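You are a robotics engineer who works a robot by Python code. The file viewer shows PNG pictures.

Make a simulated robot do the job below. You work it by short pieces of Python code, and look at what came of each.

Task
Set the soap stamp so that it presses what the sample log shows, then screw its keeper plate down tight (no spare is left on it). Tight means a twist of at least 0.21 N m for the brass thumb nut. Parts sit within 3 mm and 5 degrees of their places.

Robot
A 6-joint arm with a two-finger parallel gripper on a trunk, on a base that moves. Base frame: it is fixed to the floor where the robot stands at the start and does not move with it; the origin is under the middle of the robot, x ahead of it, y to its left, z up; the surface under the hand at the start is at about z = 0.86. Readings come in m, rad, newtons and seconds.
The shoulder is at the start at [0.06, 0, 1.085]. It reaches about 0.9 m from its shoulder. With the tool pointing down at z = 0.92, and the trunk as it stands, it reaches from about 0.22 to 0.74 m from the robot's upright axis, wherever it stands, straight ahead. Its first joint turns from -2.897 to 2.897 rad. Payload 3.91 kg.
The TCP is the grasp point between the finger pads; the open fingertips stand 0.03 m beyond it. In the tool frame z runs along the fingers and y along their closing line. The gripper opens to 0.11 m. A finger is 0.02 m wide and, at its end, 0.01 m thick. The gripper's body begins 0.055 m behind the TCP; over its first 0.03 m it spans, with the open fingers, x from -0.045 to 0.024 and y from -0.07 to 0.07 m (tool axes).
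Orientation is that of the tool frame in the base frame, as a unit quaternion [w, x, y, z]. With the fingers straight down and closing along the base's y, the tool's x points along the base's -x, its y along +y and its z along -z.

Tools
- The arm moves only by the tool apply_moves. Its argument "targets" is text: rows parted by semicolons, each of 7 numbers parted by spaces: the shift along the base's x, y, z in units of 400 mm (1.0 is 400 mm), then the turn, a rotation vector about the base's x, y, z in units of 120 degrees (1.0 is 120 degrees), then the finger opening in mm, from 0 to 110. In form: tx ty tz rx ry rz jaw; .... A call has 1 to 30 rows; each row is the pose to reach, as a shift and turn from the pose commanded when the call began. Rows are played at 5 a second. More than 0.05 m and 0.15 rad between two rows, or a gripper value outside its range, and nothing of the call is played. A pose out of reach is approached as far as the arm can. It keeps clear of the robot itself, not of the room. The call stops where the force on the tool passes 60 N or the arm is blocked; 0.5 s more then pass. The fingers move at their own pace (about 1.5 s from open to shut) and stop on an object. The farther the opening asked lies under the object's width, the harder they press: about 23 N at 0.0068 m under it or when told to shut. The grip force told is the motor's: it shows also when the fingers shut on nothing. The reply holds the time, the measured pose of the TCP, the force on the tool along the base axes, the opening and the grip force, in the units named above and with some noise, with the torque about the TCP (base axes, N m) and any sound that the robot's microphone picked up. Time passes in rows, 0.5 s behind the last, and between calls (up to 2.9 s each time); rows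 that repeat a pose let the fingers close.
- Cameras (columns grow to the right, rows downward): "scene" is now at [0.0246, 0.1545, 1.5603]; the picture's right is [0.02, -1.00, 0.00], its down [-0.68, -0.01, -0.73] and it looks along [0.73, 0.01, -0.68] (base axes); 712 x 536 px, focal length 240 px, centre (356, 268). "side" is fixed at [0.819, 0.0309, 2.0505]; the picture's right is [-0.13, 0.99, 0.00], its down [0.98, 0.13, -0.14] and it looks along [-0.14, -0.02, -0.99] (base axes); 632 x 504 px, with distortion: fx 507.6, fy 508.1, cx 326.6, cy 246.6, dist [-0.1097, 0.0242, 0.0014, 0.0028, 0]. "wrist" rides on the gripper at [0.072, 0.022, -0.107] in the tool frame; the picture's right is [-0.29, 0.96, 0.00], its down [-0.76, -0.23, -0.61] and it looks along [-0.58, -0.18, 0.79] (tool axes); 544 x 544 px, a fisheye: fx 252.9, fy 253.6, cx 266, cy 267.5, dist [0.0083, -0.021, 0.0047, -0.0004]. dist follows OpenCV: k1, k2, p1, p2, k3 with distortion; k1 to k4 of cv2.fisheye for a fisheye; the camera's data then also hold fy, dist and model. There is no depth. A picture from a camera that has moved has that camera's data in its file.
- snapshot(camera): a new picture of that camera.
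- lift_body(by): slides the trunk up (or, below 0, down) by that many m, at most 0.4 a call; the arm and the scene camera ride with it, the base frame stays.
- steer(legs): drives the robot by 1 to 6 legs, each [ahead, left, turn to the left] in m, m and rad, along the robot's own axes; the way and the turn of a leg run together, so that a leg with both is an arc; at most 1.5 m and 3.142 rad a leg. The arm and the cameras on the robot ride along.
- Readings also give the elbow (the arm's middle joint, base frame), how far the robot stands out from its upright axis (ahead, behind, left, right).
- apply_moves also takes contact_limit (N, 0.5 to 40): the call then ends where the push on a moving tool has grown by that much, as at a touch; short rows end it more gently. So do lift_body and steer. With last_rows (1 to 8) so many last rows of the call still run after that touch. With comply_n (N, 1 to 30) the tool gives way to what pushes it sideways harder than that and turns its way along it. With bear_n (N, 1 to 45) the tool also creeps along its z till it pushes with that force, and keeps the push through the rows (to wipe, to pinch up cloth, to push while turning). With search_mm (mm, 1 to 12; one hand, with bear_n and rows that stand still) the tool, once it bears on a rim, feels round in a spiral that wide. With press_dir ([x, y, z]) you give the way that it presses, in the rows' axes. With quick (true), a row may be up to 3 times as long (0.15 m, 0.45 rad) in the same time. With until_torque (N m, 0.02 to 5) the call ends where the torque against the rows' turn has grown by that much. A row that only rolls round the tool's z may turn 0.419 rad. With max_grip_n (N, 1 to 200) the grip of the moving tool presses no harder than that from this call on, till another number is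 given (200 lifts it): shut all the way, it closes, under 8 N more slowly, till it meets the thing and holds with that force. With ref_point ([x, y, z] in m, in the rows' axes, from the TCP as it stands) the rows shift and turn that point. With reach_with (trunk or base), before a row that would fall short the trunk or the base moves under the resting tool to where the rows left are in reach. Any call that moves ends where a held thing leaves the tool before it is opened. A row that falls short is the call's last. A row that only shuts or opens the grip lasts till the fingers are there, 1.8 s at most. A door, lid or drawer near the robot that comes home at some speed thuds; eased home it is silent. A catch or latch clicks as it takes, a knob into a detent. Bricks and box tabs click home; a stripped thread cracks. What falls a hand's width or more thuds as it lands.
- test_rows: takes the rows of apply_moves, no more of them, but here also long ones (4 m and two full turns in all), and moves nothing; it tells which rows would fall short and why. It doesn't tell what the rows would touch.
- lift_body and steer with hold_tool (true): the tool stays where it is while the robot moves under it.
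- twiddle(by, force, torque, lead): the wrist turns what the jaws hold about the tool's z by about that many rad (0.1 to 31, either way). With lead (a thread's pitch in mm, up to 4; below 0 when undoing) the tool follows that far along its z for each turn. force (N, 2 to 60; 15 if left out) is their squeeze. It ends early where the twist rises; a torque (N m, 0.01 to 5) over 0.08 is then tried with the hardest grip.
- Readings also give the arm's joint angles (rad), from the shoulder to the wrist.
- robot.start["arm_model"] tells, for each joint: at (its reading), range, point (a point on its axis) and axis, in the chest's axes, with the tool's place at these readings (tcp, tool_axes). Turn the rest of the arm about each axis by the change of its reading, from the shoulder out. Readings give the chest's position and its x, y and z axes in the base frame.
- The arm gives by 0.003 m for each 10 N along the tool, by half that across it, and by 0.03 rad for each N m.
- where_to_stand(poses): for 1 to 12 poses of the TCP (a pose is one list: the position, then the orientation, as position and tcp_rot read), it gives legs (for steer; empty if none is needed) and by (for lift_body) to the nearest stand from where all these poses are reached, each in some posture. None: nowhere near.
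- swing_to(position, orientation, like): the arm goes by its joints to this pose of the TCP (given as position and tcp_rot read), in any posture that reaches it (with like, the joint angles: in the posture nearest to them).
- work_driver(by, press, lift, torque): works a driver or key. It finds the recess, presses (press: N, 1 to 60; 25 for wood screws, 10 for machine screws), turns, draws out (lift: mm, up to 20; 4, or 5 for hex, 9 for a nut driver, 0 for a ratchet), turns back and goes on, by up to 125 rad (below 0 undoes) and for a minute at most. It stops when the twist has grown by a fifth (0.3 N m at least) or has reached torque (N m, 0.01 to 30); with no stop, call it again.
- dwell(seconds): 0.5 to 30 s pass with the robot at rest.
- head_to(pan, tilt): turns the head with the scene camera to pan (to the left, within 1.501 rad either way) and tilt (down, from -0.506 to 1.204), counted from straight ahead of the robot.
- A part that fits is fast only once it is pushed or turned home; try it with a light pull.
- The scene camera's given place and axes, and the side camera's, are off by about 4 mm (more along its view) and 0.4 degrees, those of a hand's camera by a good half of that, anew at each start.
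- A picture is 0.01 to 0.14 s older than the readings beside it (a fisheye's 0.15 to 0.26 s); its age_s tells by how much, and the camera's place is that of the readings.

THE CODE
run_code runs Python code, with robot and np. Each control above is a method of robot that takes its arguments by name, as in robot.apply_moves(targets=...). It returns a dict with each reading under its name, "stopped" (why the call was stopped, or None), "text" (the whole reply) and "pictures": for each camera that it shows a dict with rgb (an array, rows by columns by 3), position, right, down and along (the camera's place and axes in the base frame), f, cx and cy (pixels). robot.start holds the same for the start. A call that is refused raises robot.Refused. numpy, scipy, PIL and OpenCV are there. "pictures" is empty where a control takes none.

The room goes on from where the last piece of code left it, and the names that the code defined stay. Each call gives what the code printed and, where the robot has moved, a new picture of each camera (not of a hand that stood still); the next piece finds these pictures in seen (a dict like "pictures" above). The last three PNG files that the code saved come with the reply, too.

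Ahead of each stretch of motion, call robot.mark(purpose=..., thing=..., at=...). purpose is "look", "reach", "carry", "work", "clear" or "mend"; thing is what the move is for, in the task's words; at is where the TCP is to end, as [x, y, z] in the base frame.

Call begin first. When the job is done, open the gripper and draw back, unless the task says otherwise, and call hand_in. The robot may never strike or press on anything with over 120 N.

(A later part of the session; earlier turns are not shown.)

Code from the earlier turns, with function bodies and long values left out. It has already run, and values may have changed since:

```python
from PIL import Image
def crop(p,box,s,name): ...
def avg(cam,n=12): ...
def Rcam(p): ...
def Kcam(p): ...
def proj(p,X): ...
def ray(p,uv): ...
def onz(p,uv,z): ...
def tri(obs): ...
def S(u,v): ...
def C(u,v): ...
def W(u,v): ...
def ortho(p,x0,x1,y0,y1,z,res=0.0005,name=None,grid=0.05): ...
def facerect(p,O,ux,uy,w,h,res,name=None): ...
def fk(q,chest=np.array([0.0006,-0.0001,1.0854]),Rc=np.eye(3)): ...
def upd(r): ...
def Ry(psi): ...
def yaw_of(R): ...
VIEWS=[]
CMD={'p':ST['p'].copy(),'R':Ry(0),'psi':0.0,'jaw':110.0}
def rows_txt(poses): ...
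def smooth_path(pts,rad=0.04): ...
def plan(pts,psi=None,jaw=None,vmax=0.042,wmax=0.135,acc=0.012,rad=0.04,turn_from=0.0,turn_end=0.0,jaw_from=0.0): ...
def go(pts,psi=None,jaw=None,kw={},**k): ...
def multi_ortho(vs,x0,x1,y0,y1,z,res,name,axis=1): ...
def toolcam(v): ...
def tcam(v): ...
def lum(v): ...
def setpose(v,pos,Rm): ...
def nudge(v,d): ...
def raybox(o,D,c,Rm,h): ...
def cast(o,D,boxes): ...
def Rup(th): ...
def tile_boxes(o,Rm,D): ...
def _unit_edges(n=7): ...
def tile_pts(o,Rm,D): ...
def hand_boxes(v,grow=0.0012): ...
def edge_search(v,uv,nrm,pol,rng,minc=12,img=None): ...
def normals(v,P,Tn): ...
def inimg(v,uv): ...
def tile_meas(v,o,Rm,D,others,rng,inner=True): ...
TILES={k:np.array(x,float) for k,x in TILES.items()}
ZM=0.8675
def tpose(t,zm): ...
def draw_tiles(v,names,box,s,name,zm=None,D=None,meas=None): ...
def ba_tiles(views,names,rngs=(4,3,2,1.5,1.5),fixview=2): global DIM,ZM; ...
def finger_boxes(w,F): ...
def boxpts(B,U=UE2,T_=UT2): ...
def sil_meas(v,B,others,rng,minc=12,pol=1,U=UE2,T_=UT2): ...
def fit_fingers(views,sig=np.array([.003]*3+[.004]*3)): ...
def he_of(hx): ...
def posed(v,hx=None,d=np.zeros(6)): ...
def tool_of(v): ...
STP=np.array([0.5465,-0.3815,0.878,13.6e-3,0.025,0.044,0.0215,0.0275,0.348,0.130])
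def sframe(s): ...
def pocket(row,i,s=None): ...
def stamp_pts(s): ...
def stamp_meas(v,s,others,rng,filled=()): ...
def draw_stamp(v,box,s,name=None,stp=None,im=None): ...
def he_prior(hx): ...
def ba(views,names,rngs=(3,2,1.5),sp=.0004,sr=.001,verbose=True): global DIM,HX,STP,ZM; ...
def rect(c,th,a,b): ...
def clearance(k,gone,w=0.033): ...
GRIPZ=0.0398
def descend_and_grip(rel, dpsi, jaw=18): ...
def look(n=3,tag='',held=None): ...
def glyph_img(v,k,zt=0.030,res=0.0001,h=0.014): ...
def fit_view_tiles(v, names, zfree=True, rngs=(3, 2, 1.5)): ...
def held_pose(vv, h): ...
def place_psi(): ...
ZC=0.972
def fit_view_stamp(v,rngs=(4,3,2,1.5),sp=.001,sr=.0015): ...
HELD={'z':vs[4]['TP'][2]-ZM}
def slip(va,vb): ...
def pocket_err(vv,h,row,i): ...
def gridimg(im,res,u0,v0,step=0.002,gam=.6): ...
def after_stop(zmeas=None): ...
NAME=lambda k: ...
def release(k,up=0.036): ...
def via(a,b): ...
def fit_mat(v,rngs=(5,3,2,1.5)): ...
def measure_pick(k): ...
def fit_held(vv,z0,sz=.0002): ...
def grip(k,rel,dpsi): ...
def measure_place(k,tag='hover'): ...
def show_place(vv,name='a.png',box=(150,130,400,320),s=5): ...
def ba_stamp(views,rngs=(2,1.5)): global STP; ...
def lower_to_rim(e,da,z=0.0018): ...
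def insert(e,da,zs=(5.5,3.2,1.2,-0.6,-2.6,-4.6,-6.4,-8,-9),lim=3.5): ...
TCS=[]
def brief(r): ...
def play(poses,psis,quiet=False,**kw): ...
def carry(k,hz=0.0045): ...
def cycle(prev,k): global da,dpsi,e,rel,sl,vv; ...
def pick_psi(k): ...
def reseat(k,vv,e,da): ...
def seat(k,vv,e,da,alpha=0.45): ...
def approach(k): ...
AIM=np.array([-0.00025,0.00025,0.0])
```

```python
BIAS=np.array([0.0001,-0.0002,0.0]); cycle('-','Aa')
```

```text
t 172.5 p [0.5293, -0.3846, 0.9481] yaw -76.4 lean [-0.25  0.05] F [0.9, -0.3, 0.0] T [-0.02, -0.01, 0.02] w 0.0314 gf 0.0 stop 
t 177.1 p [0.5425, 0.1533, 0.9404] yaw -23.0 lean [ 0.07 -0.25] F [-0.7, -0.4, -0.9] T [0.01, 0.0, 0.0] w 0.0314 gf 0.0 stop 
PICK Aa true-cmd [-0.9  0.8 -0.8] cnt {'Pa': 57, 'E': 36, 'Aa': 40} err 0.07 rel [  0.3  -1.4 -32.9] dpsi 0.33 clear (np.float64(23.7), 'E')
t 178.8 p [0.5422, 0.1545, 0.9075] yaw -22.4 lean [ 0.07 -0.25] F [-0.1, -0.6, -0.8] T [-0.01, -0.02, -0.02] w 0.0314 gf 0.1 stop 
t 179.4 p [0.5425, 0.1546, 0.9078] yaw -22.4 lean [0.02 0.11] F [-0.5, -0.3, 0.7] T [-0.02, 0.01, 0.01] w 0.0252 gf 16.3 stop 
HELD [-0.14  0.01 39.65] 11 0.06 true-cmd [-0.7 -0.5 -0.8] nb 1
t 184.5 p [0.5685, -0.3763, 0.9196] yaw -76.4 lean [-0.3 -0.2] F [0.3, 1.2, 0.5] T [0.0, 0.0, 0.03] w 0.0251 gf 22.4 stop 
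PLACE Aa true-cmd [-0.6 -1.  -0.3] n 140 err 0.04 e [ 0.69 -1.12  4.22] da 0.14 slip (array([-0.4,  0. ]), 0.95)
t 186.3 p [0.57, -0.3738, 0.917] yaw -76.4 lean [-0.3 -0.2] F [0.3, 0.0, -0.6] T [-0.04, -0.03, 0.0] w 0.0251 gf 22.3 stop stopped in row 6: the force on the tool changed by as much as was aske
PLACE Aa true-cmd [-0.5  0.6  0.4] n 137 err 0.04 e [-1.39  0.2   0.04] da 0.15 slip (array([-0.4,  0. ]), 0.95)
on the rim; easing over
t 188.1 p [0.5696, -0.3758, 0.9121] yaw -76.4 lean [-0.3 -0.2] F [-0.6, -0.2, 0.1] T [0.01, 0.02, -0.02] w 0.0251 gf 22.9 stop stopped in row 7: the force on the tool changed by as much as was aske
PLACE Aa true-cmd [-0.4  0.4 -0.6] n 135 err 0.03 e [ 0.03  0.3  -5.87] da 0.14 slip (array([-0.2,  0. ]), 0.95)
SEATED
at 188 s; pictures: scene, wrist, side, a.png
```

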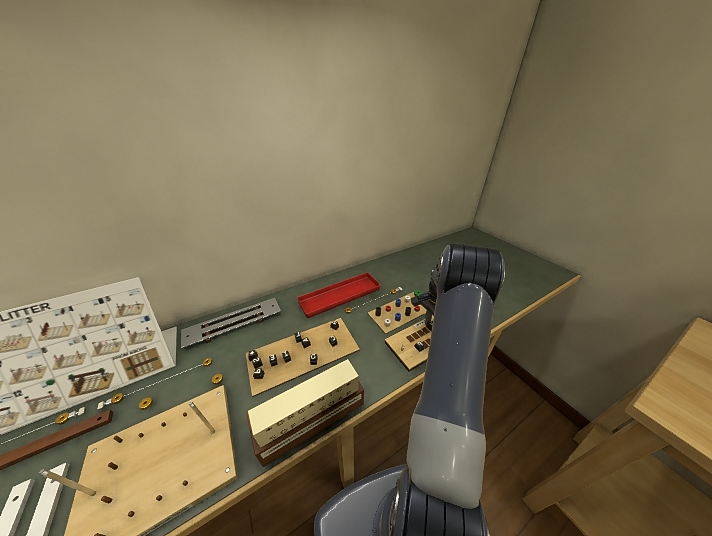

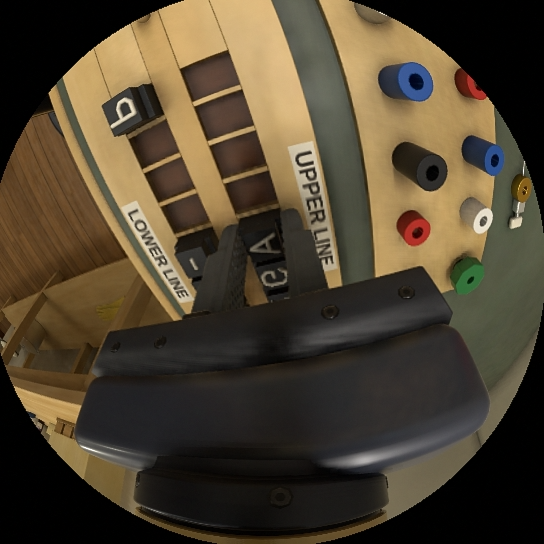

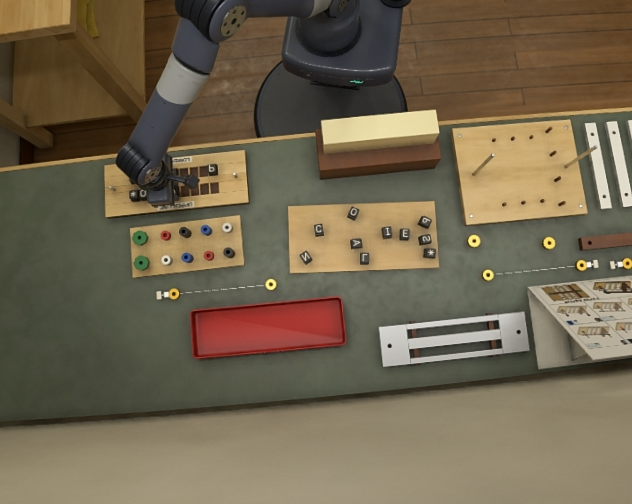

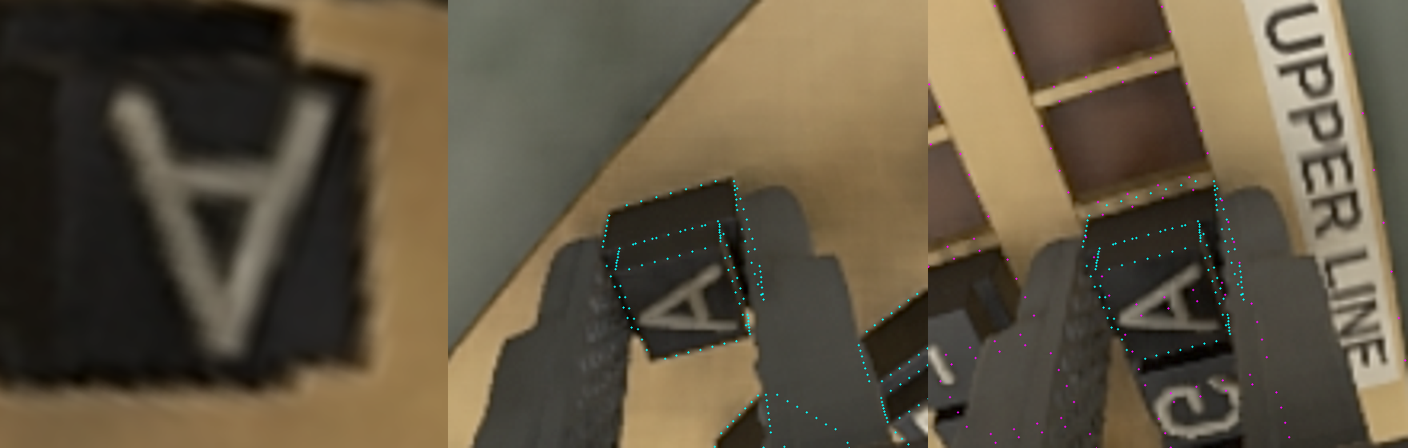

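```python
def best_glyph(k):
    best=None
    for u in VIEWS:
        if k in u['gone'] or 'd' not in u or u['tp'][1]<-0.15 or u['tp'][2]>1.05: continue
        q=posed(u,None,u['d']); P=tpose(TILES[k],ZM)[0]+[0,0,.028]; uv=proj(q,P); d=P-q['position']; sc=np.linalg.norm(d[:2])+0.3*abs(d[2])
        D=(d/np.linalg.norm(d))[None]
        if np.hypot(*(uv[0]-[266,267]))<235 and cast(q['position'],D,hand_boxes(q,0.008))[1][0]<0 and (best is None or sc<best[0]): best=(sc,q)
    return glyph_img(best[1],k,0.028,0.0001)
rem=['N','Sa','Ob','I','Ab','C','*a','E','L','Pa']
g=[best_glyph(k) for k in rem]; Image.fromarray(np.concatenate([np.concatenate(g[:5],1),np.concatenate(g[5:],1)])).save('b.png')
k='Aa'; h=HELD['h']; psi2=place_psi()+180; pk=pocket('U',4); hov=pk+[0,0,0.0045]-Ry(psi2).apply(h[:3])-BIAS
robot.mark(purpose="mend",thing="letter A",at=(hov-[0,0,0.0105]).tolist())
p0=CMD['p'].copy(); poses=[]; psis=[]
for z in(0.003,0.009,0.02,0.032,0.041): poses.append((p0+[0,0,z],CMD['R'],18)); psis.append(CMD['psi'])
top=np.array([hov[0],hov[1],p0[2]+0.044])
for f in (0.05,0.16,0.285,0.41,0.535,0.66,0.785,0.9,0.97,1.0):
    a=CMD['psi']+(psi2-CMD['psi'])*f; poses.append((top,Ry(a),18)); psis.append(a)
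print(np.radians(np.diff(psis)).max())
for z in(0.022,0.011,0.004,0.0): poses.append((hov+[0,0,z],Ry(psi2),18)); psis.append(psi2)
print(robot.test_rows(targets=rows_txt(poses))['text'])
```

```text
0.3926990816987244
every row is in reach
at 188 s; pictures: scene, wrist, side, b.png
```

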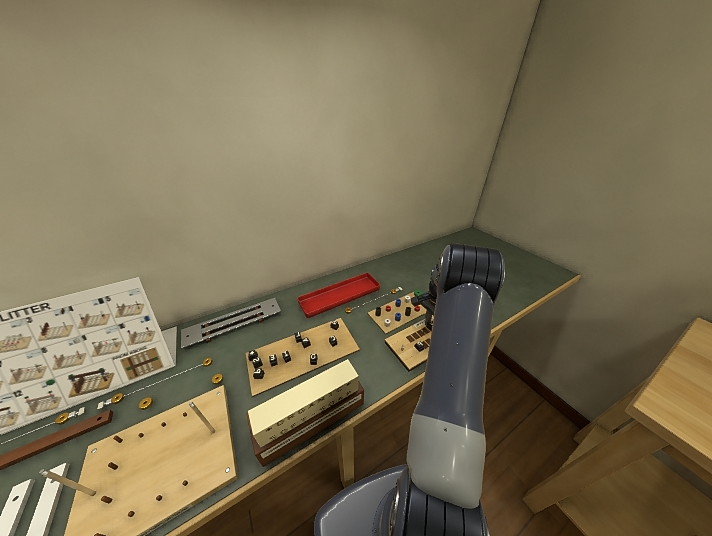

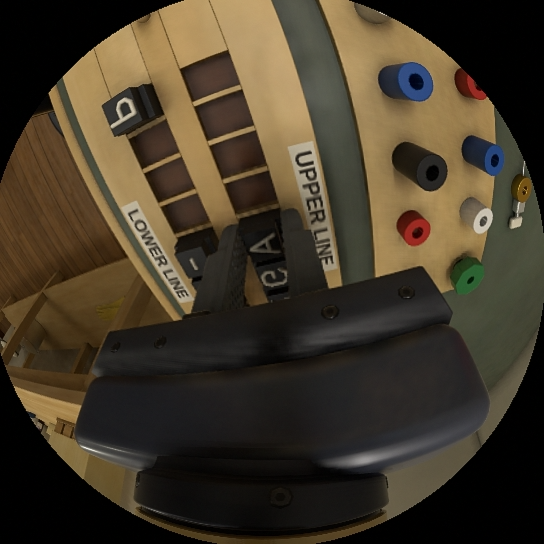

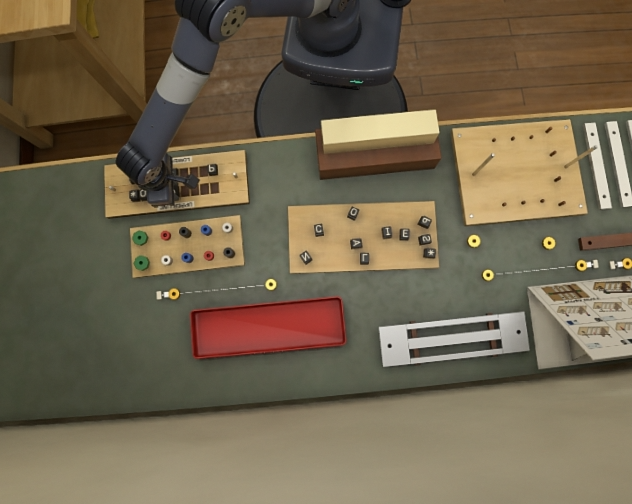

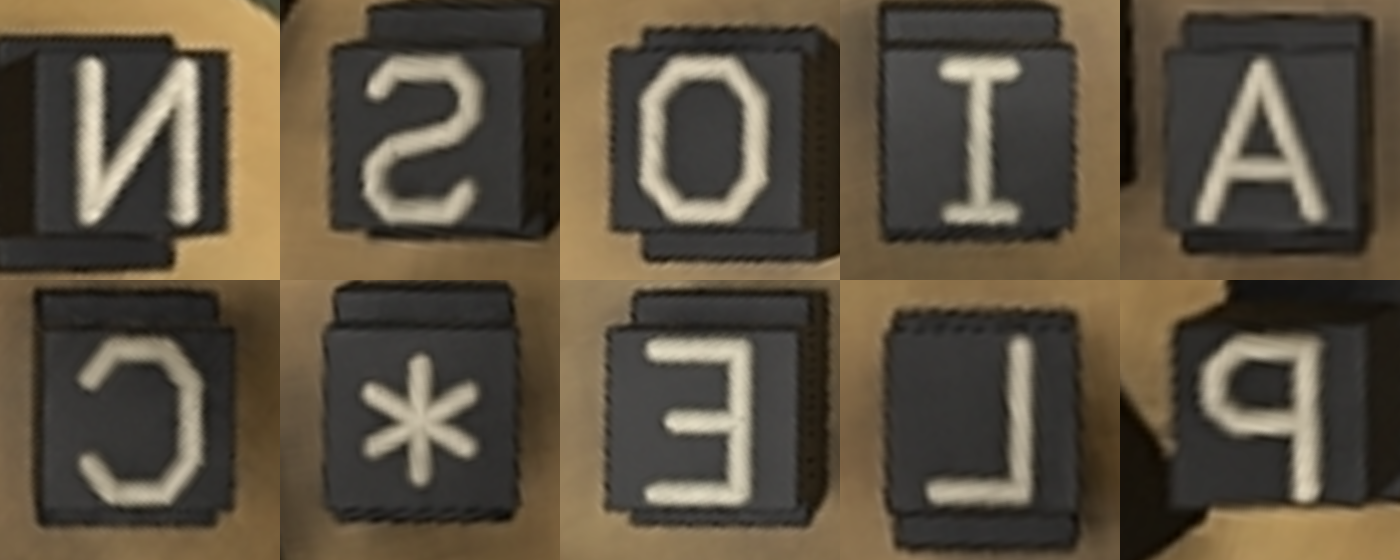

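```python
def rows_yaw(poses,psis):
    return '; '.join(' '.join('%.6f'%x for x in list((np.asarray(p)-CMD['p'])/0.4)+[0,0,(a-CMD['psi'])/120])+' %.2f'%j for (p,R,j),a in zip(poses,psis))
def play1(poses,psis,**kw):
    r=upd(robot.apply_moves(targets=rows_yaw(poses,psis),**kw)); CMD.update(p=np.array(poses[-1][0]),R=poses[-1][1],psi=psis[-1],jaw=poses[-1][2]); brief(r); return r
psis[5]=CMD['psi']+7; poses[5]=(top,Ry(psis[5]),18); psis[6]=CMD['psi']+28.5; poses[6]=(top,Ry(psis[6]),18)
r=play1(poses,psis); assert not r['stopped']
vv,e,da,sl=measure_place(k); show_place(vv,'a.png',(120,60,420,330),4);
```

```text
t 192.3 p [0.5711, -0.3767, 0.9212] yaw 103.5 lean [-0.3 -0.2] F [0.1, -0.5, -0.2] T [-0.01, 0.03, 0.0] w 0.0251 gf 22.6 stop 
PLACE Aa true-cmd [-0.1 -0.8  0.1] n 47 err 0.03 e [ 0.65 -0.6   4.59] da 0.07 slip (array([0. , 0.4]), 0.87)
at 192 s; pictures: scene, wrist, side, a.png
```

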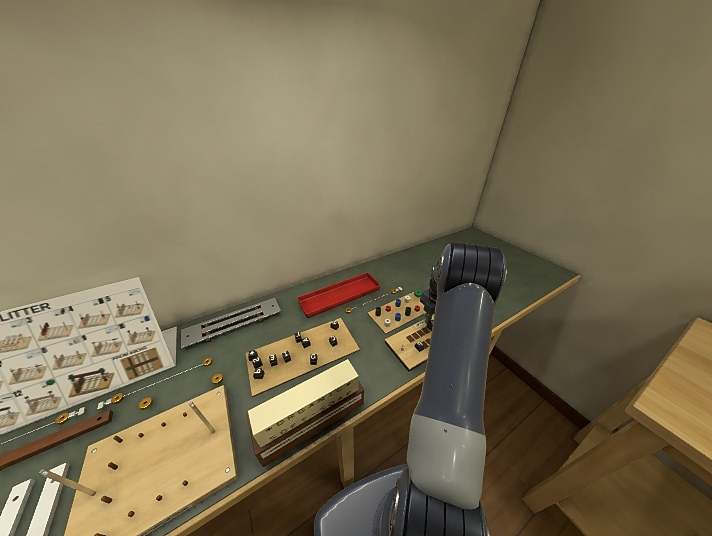

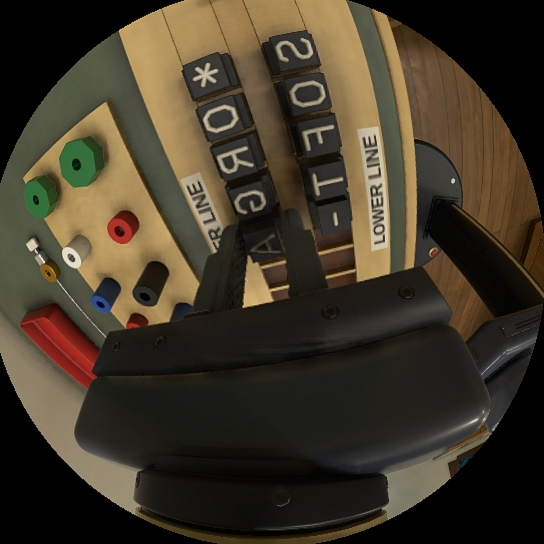

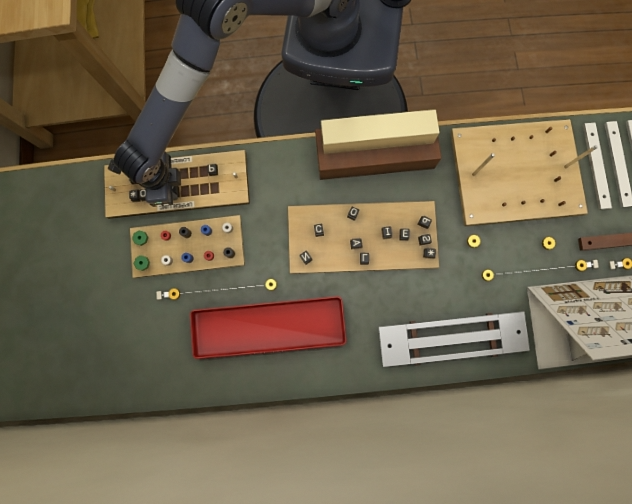

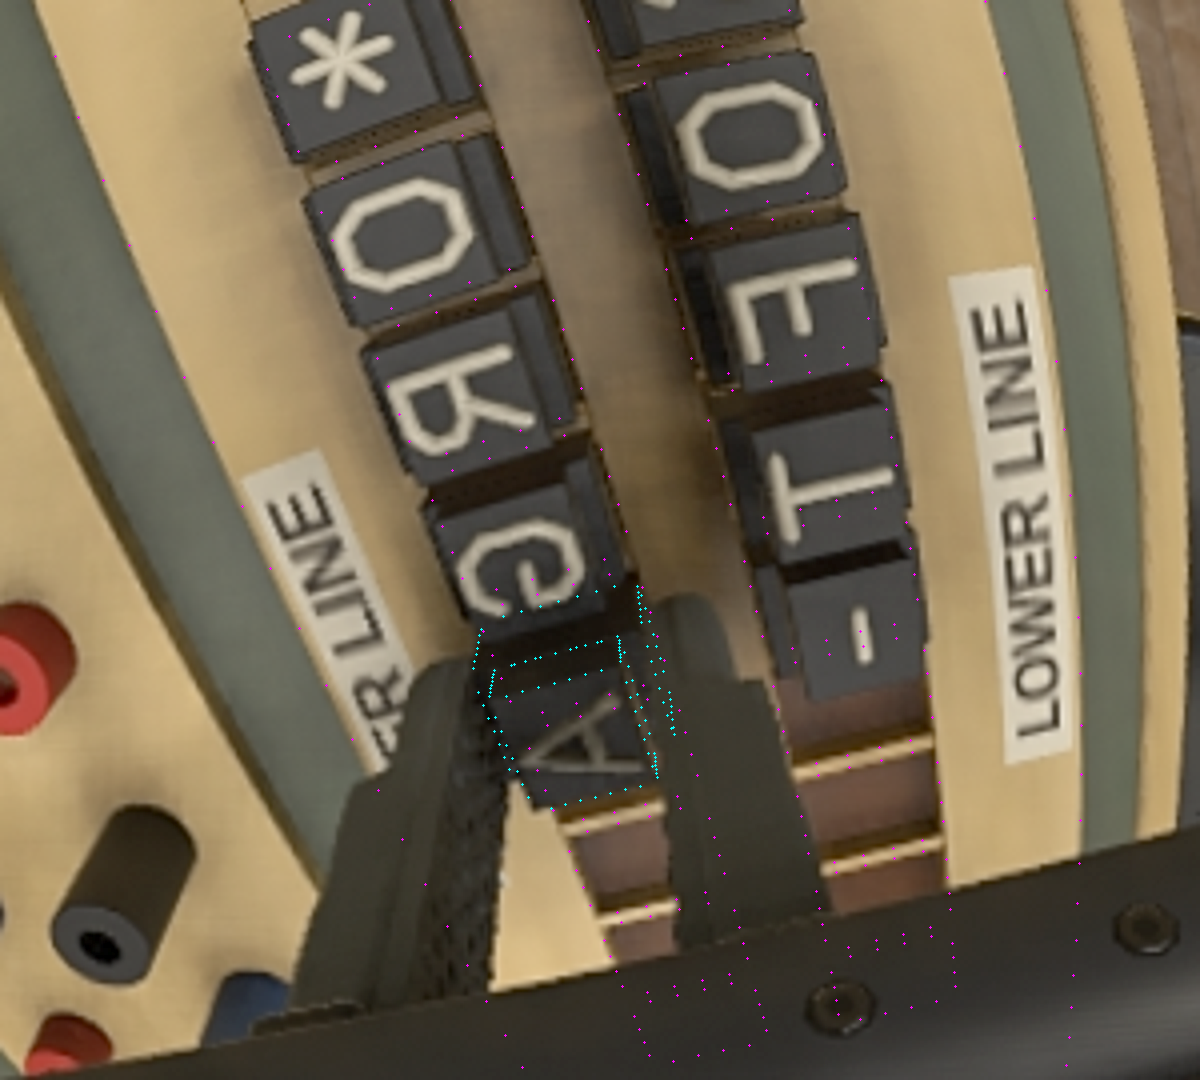

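```python
A0=AIM.copy(); AIM=-0.6*A0
vv,e,da,sl=seat(k,vv,e,da); AIM=A0; show_place(vv,'a.png',(120,60,420,330),4);
```

```text
t 194.6 p [0.5703, -0.3745, 0.9116] yaw 103.5 lean [-0.3 -0.2] F [0.6, 0.3, 0.4] T [0.03, 0.0, 0.02] w 0.0251 gf 22.8 stop stopped in row 9: the force on the tool changed by as much as was aske
PLACE Aa true-cmd [-0.4 -0.4 -0.3] n 48 err 0.03 e [ 0.05 -0.54 -6.08] da 0.06 slip (array([0.2, 0.4]), 0.87)
at 195 s; pictures: scene, wrist, side, a.png
```

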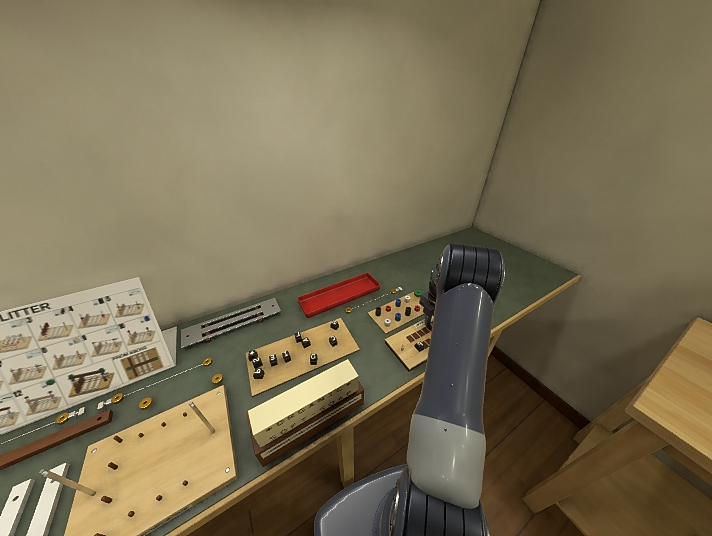

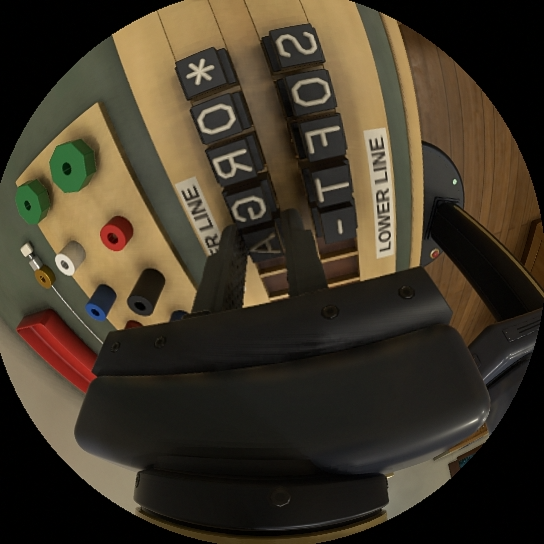

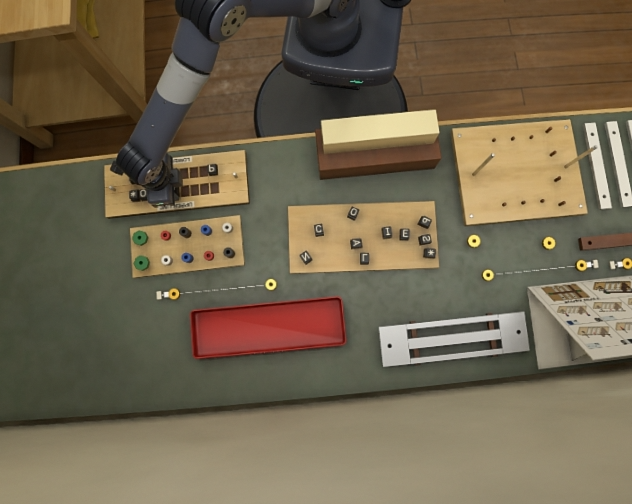

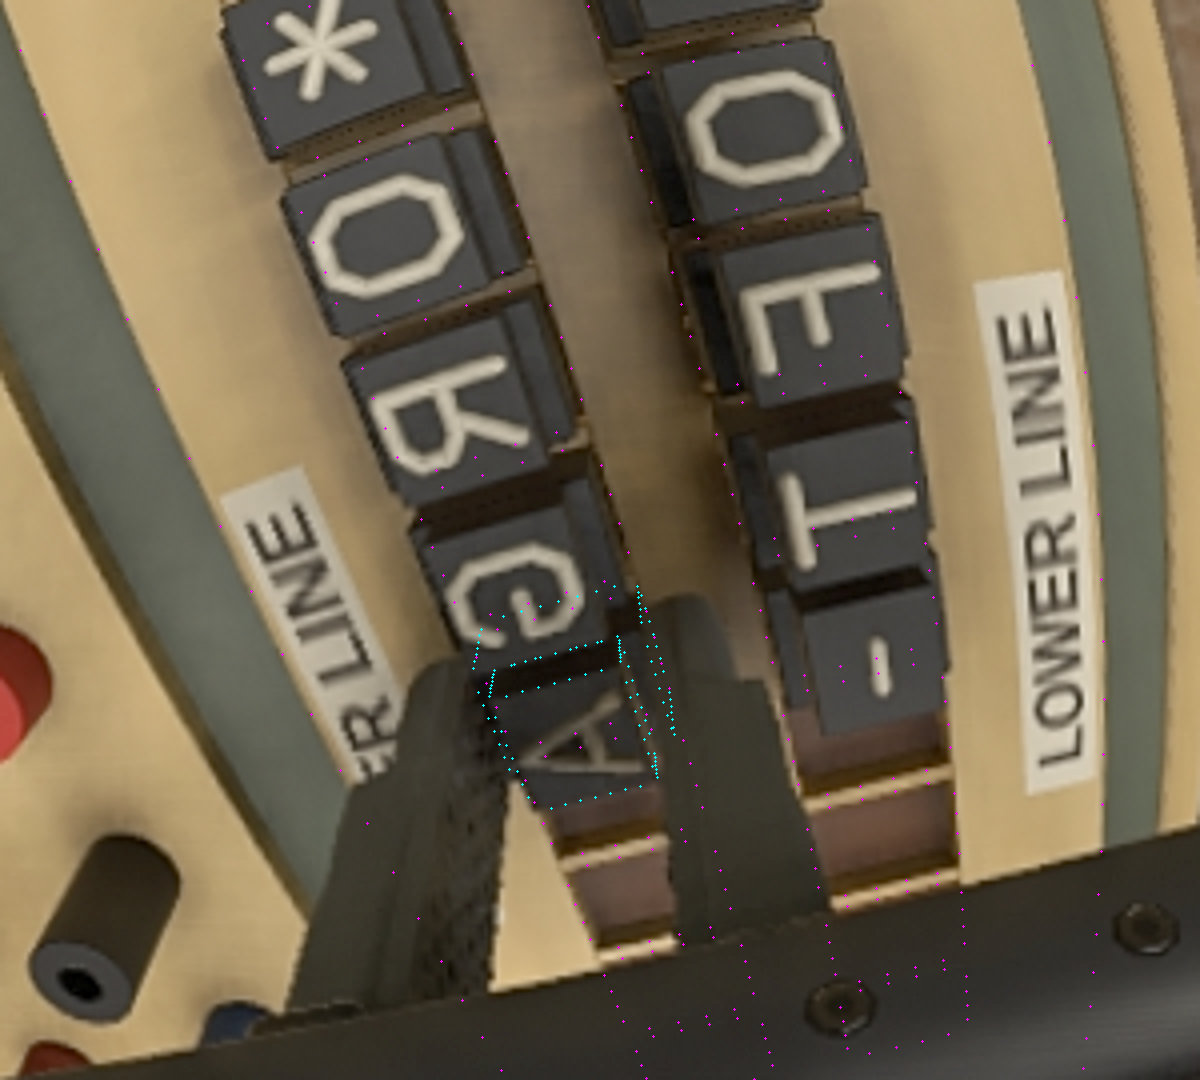

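```python
BIAS=np.array([-0.0001,0.0,0.0]); cycle('Aa','Sa')
```

```text
t 196.4 p [0.569, -0.3755, 0.947] yaw 103.5 lean [-0.3 -0.2] F [-0.6, 0.5, 0.4] T [0.04, 0.01, 0.01] w 0.0309 gf 0.1 stop 
t 201.3 p [0.6032, 0.2277, 0.9404] yaw 17.6 lean [-0.23 -0.04] F [-0.8, 0.1, 0.1] T [-0.01, 0.03, -0.01] w 0.0309 gf 0.0 stop 
PICK Sa true-cmd [-1.4  0.7 -0.1] cnt {'*a': 14, 'Sa': 29, 'Pa': 35, 'E': 63} err 0.12 rel [  1.5  -1.3 -33.6] dpsi -0.86 clear (np.float64(11.2), 'E')
t 203.0 p [0.6043, 0.2243, 0.9077] yaw 16.9 lean [-0.08 -0.24] F [-0.7, 0.1, 0.4] T [0.0, 0.01, 0.01] w 0.0309 gf 0.0 stop 
t 203.9 p [0.6041, 0.2247, 0.9077] yaw 16.4 lean [-0.13  0.1 ] F [0.2, -0.1, -0.7] T [0.04, 0.0, 0.01] w 0.0249 gf 22.8 stop 
HELD [-1.5   0.02 40.84] 9 0.04 true-cmd [-1.4 -2.7  1. ] nb 4
t 209.3 p [0.5196, -0.3601, 0.9242] yaw -76.5 lean [-0.09  0.07] F [-0.1, 0.1, 0.4] T [-0.03, -0.01, 0.03] w 0.0249 gf 23.2 stop 
PLACE Sa true-cmd [-1.   0.   0.8] n 113 err 0.04 e [-0.32 -0.93  5.29] da -0.03 slip (array([0.2, 0.4]), 0.91)
t 211.6 p [0.5209, -0.3607, 0.9136] yaw -76.5 lean [-0.09  0.07] F [-0.5, -0.1, 0.0] T [-0.02, 0.0, -0.01] w 0.0249 gf 22.3 stop stopped in row 9: the force on the tool changed by as much as was aske
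PLACE Sa true-cmd [-0.6  0.5 -0.8] n 109 err 0.05 e [-0.74  0.22 -5.7 ] da -0.02 slip (array([0.2, 0.2]), 0.93)
SEATED
at 212 s; pictures: scene, wrist, side, a.png
```

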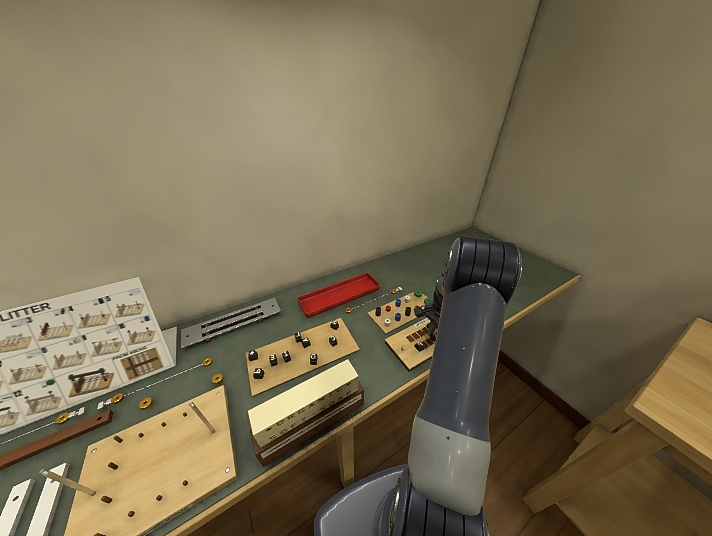

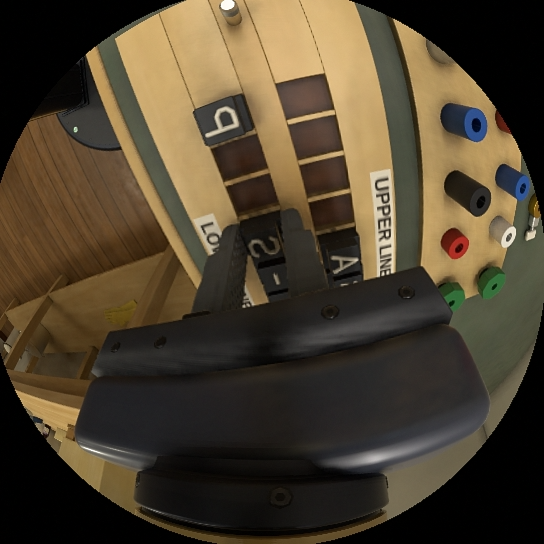

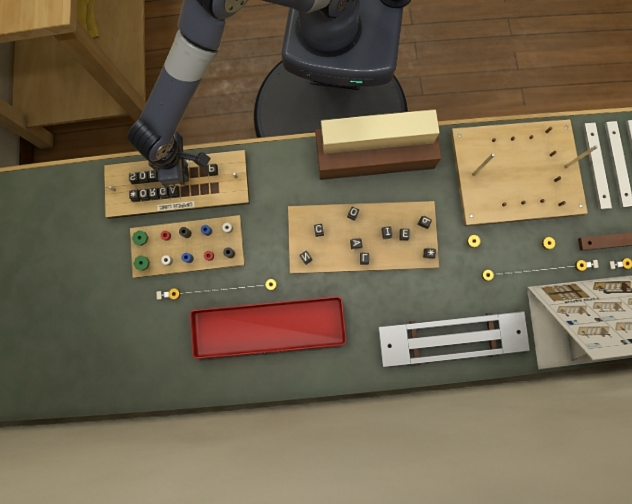

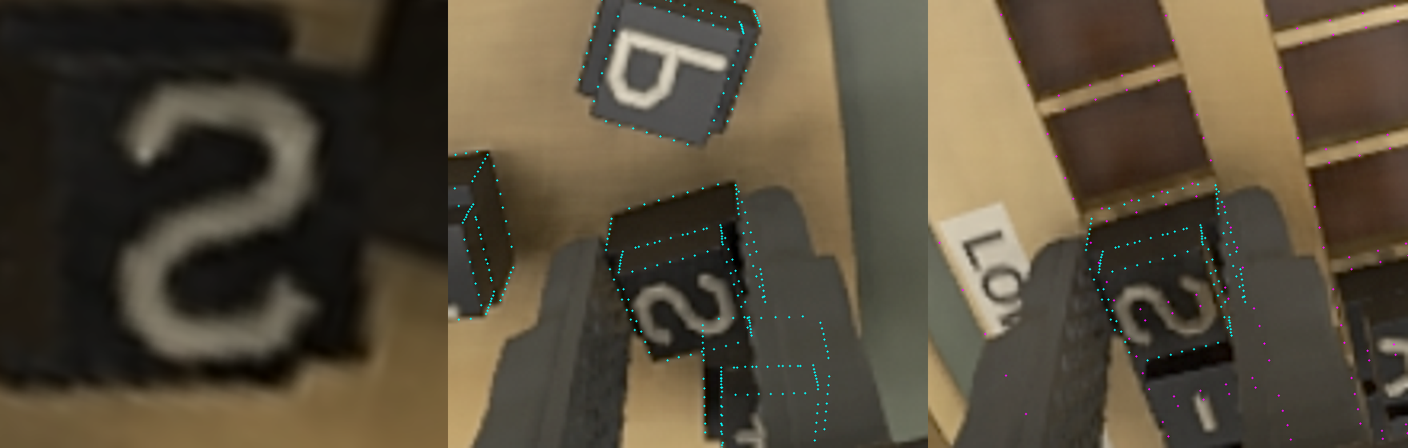

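```python
BIAS=np.array([-0.0002,0.0001,0.0]); cycle('Sa','N')
```

```text
t 213.4 p [0.5206, -0.3599, 0.9491] yaw -76.5 lean [-0.09  0.07] F [-0.6, 0.9, -0.4] T [0.0, -0.01, 0.0] w 0.0312 gf 0.0 stop 
t 217.2 p [0.6829, -0.043, 0.9432] yaw -46.7 lean [ 0.06 -0.15] F [0.1, -0.1, 0.6] T [-0.01, 0.02, -0.04] w 0.0312 gf 0.1 stop 
PICK N true-cmd [ 0.  -0.2  0.9] cnt {'L': 60, 'Ab': 50, 'Ob': 58, 'C': 68, 'N': 35} err 0.10 rel [ -0.5  -0.2 -34.6] dpsi -0.49 clear (np.float64(36.5), 'C')
t 219.0 p [0.6825, -0.0413, 0.9075] yaw -47.0 lean [-0.09 -0.21] F [0.8, 0.1, 0.5] T [-0.01, 0.01, -0.02] w 0.0312 gf 0.1 stop 
t 219.6 p [0.6823, -0.0427, 0.907] yaw -47.0 lean [-0.14 -0.32] F [0.5, 0.6, 0.5] T [0.0, -0.06, -0.01] w 0.0252 gf 16.0 stop 
HELD [ 0.22  0.01 39.26] 11 0.03 true-cmd [ 0.  -1.1  0.4] nb 4
t 223.7 p [0.5647, -0.3527, 0.9224] yaw -76.4 lean [-0.27  0.21] F [-0.9, -0.6, 0.8] T [0.01, 0.03, 0.02] w 0.025 gf 22.6 stop 
PLACE N true-cmd [-1.1 -1.2  1.4] n 106 err 0.03 e [ 0.9  -1.32  5.89] da 0.17 slip (array([0., 0.]), 0.9)
t 225.4 p [0.5652, -0.3512, 0.9168] yaw -76.4 lean [-0.11  0.23] F [-0.4, -0.9, 0.8] T [-0.01, 0.03, -0.01] w 0.025 gf 22.5 stop stopped in row 6: the force on the tool changed by as much as was aske
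PLACE N true-cmd [-0.9  0.9  0.9] n 101 err 0.04 e [-1.52  0.24  0.72] da 0.16 slip (array([0., 0.]), 0.89)
on the rim; easing over
t 227.3 p [0.565, -0.3532, 0.911] yaw -76.4 lean [-0.36  0.28] F [-2.2, 0.5, 0.4] T [0.05, 0.07, -0.04] w 0.025 gf 22.7 stop stopped in row 7: the force on the tool changed by as much as was aske
PLACE N true-cmd [-0.   0.7  0.8] n 100 err 0.05 e [ 0.07  0.91 -5.1 ] da 0.11 slip (array([0., 0.]), 0.89)
SEATED
at 227 s; pictures: scene, wrist, side, a.png
```

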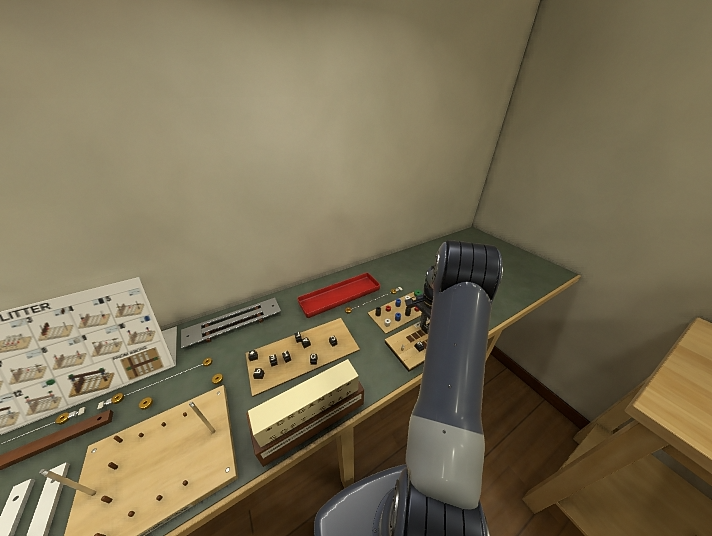

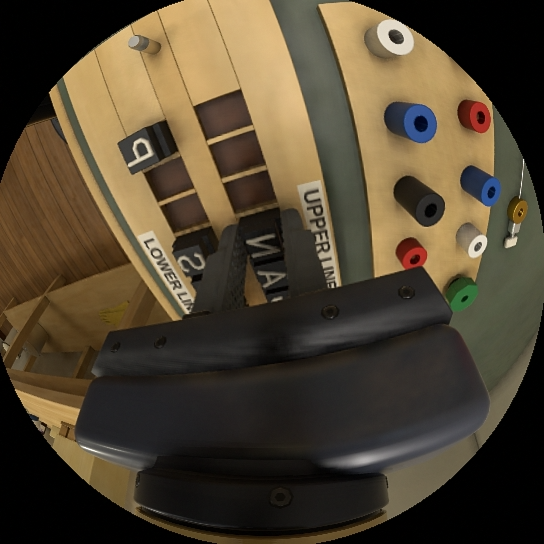

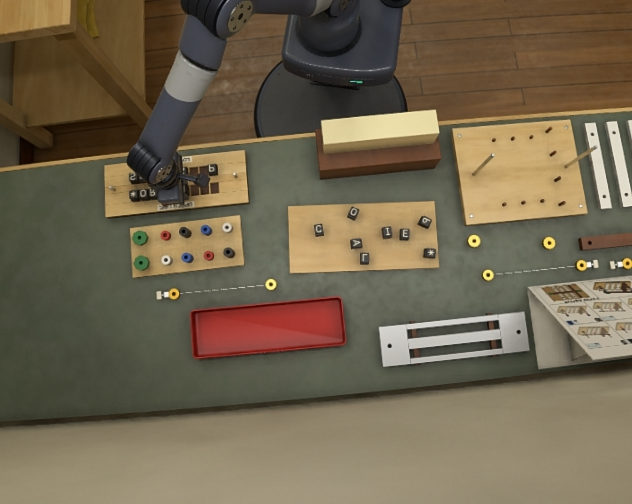

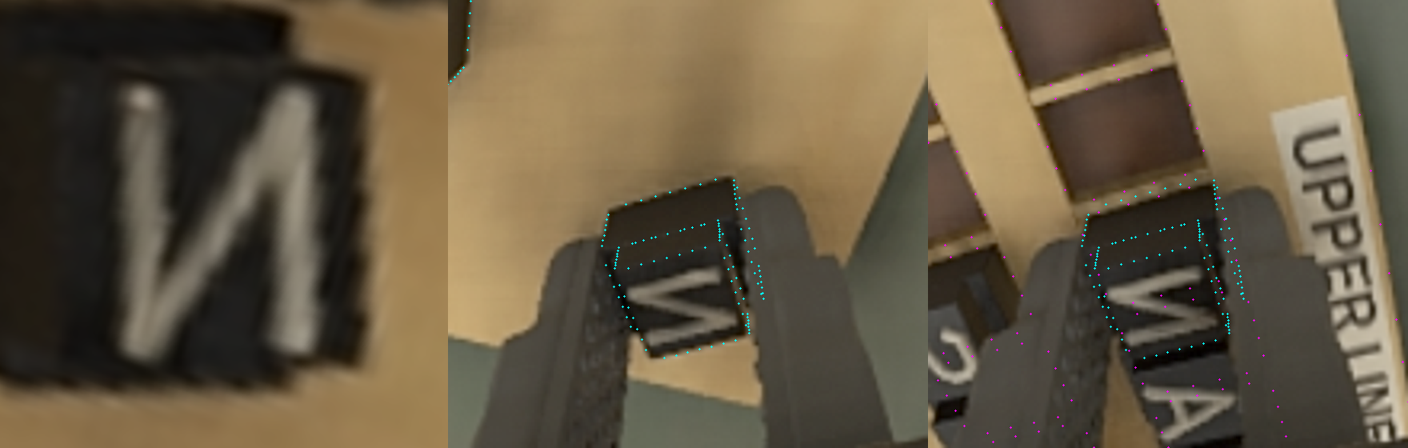

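```python
BIAS=np.array([-0.0003,0.0003,0.0])
def seat(k,vv,e,da,alpha=np.array([0.55,1.0,0])):
    So,SR=sframe(STP); tc=vv['TP']-CMD['p']; e2=e-AIM; e2[:2]-=(SR.T@(alpha*(tc-BIAS)))[:2]
    z=e[2]*1e3; zs=[z-0.51]+[a for a in(4.2,2.3,0.7,-1.0,-3,-5,-6.6,-8,-9) if a<z-1.0]
    r=insert(e2,da if abs(da)>0.6 else 0,zs=zs); vv,e,da,sl=measure_place(k,'seated'); TCS.append((k,tc,vv['TP']-CMD['p'],e.copy()))
    if r['stopped']: CMD['p'][2]=vv['TP'][2]
    if -0.001<e[2]<0.002 and np.abs(sl[0]).max()<=0.6 and np.abs(e[:2]).max()<0.002:
        print('on the rim; easing over'); vv,e,da,sl=reseat(k,vv,e,da)
    return vv,e,da,sl
cycle('N','Ob')
```

```text
t 229.0 p [0.5656, -0.3511, 0.9473] yaw -76.4 lean [ 0.09 -0.07] F [-0.4, -0.7, 0.1] T [0.02, -0.02, 0.05] w 0.0307 gf 0.0 stop 
t 232.9 p [0.5658, 0.0545, 0.9434] yaw -106.5 lean [-0.02 -0.16] F [1.1, 0.3, 0.6] T [-0.01, -0.04, 0.0] w 0.0307 gf 0.0 stop 
PICK Ob true-cmd [0.4 0.8 0.1] cnt {'Pa': 37, 'E': 54, 'I': 35, 'L': 66, 'Ab': 49, 'Ob': 47} err 0.09 rel [ -0.8  -1.1 -33.8] dpsi -0.18 clear (np.float64(34.9), 'Ab')
t 234.6 p [0.5646, 0.0545, 0.9082] yaw -106.5 lean [-0.05 -0.32] F [-0.4, -0.2, 0.5] T [0.03, 0.01, -0.01] w 0.0307 gf 0.1 stop 
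t 235.2 p [0.5651, 0.0543, 0.9086] yaw -106.5 lean [-0.12 -0.23] F [-1.1, -0.4, 0.5] T [0.01, 0.02, -0.03] w 0.0252 gf 16.3 stop 
HELD [ 0.44  0.02 40.33] 18 0.04 true-cmd [ 1.1 -0.9  0.6] nb 4
t 239.4 p [0.5177, -0.3389, 0.9235] yaw -76.5 lean [ 0.04 -0.32] F [0.7, -0.1, -1.5] T [0.03, 0.02, 0.03] w 0.025 gf 22.7 stop 
PLACE Ob true-cmd [0.9 0.1 0.3] n 92 err 0.07 e [0.72 1.1  4.75] da 0.11 slip (array([0.4, 0. ]), 0.88)
t 241.5 p [0.5156, -0.3392, 0.9132] yaw -76.5 lean [ 0.04 -0.32] F [0.1, -0.3, 0.5] T [0.02, 0.01, -0.04] w 0.025 gf 22.8 stop stopped in row 8: the force on the tool changed by as much as was aske
PLACE Ob true-cmd [0.3 0.8 0.2] n 84 err 0.06 e [-0.78  0.41 -4.6 ] da 0.10 slip (array([ 0.4, -0.2]), 0.83)
NOT SEATED
at 241 s; pictures: scene, wrist, side, a.png
```

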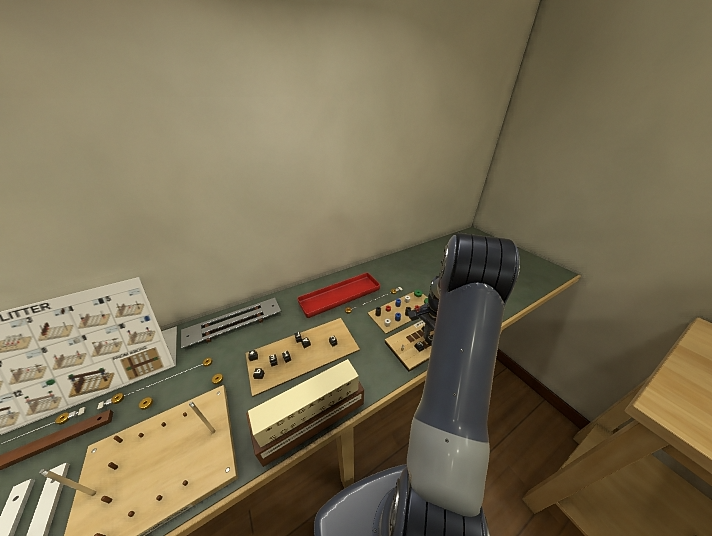

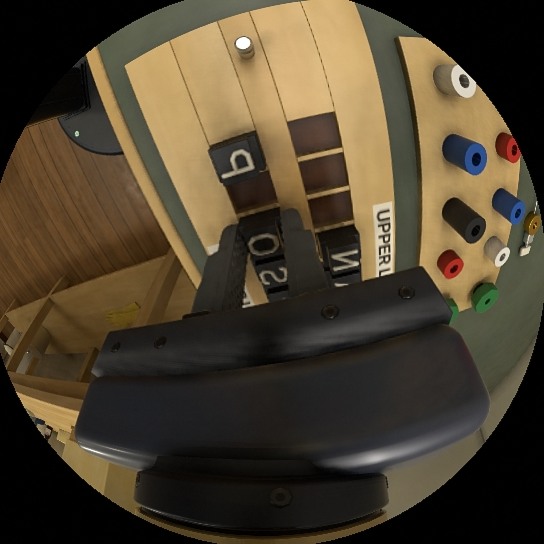

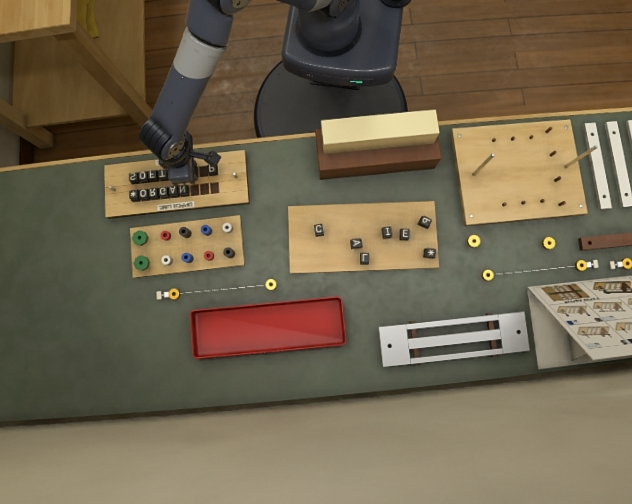

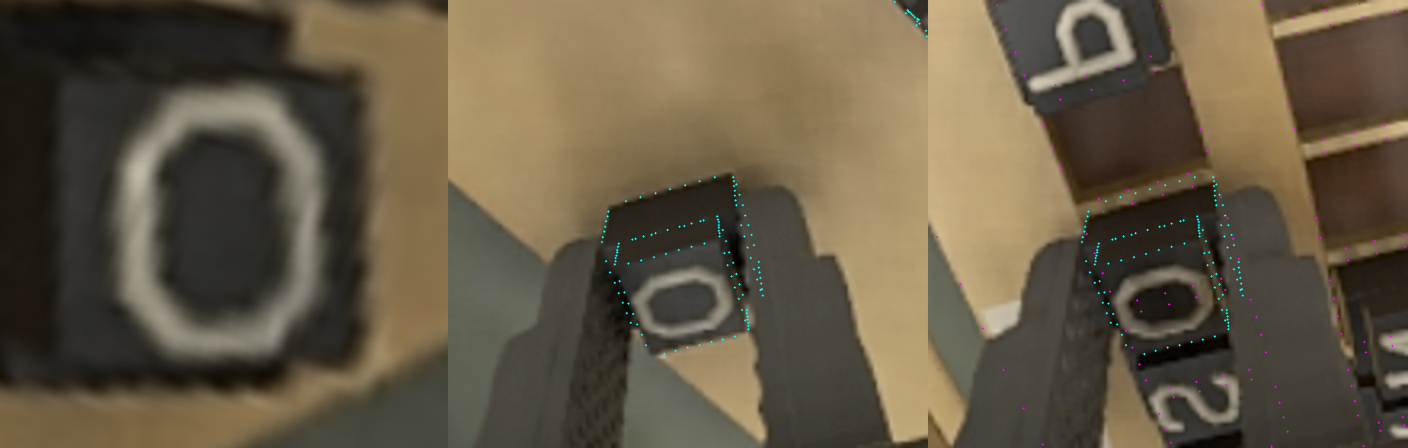

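```python
BIAS=np.array([-0.0002,0.0004,0.0]); cycle('Ob','I')
```

```text
t 243.3 p [0.5169, -0.339, 0.9476] yaw -76.5 lean [-0.05 -0.25] F [-0.5, -0.5, -0.6] T [0.01, 0.01, 0.01] w 0.0312 gf 0.1 stop 
t 247.9 p [0.5995, 0.1343, 0.9409] yaw -74.5 lean [ 0.09 -0.07] F [0.6, -0.3, -0.2] T [0.01, -0.01, -0.01] w 0.0312 gf 0.0 stop 
PICK I true-cmd [-0.7 -2.4 -1.7] cnt {'*a': 57, 'Pa': 50, 'E': 34, 'I': 52} err 0.13 rel [  0.5   2.  -32. ] dpsi -0.34 clear (np.float64(17.7), 'E')
t 249.6 p [0.6, 0.1376, 0.9073] yaw -74.5 lean [ 0.09 -0.07] F [-0.3, 0.2, 0.2] T [-0.04, 0.01, 0.01] w 0.0312 gf 0.1 stop 
t 250.1 p [0.5996, 0.1378, 0.9074] yaw -75.0 lean [-0.07 -0.09] F [-0.5, 0.4, 0.7] T [0.01, 0.0, -0.01] w 0.025 gf 16.5 stop 
HELD [-0.07  0.01 40.03] 14 0.07 true-cmd [-0.9 -1.  -1.4] nb 3
t 254.8 p [0.5604, -0.3302, 0.9221] yaw -76.5 lean [-0.25  0.05] F [-0.4, -0.1, -0.4] T [0.05, 0.02, 0.0] w 0.025 gf 22.5 stop 
PLACE I true-cmd [ 1.4 -2.2 -0.8] n 84 err 0.05 e [2.81 0.79 3.72] da 0.02 slip (array([0., 0.]), 0.88)
t 256.3 p [0.5581, -0.3296, 0.9186] yaw -76.5 lean [-0.27  0.21] F [0.5, 0.4, 0.0] T [0.0, -0.02, -0.04] w 0.025 gf 22.2 stop stopped in row 5: the force on the tool changed by as much as was aske
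PLACE I true-cmd [ 0.3 -0.2 -0. ] n 80 err 0.05 e [ 0.21 -0.12  0.87] da 0.02 slip (array([0., 0.]), 0.86)
on the rim; easing over
t 258.0 p [0.559, -0.3292, 0.912] yaw -76.5 lean [-0.27  0.21] F [0.2, 0.4, 0.3] T [0.02, 0.0, -0.03] w 0.025 gf 22.6 stop stopped in row 6: the force on the tool changed by as much as was aske
PLACE I true-cmd [0.4 0.  0.6] n 77 err 0.05 e [-0.49  0.42 -5.11] da 0.05 slip (array([ 0. , -0.2]), 0.84)
SEATED
at 258 s; pictures: scene, wrist, side, a.png
```

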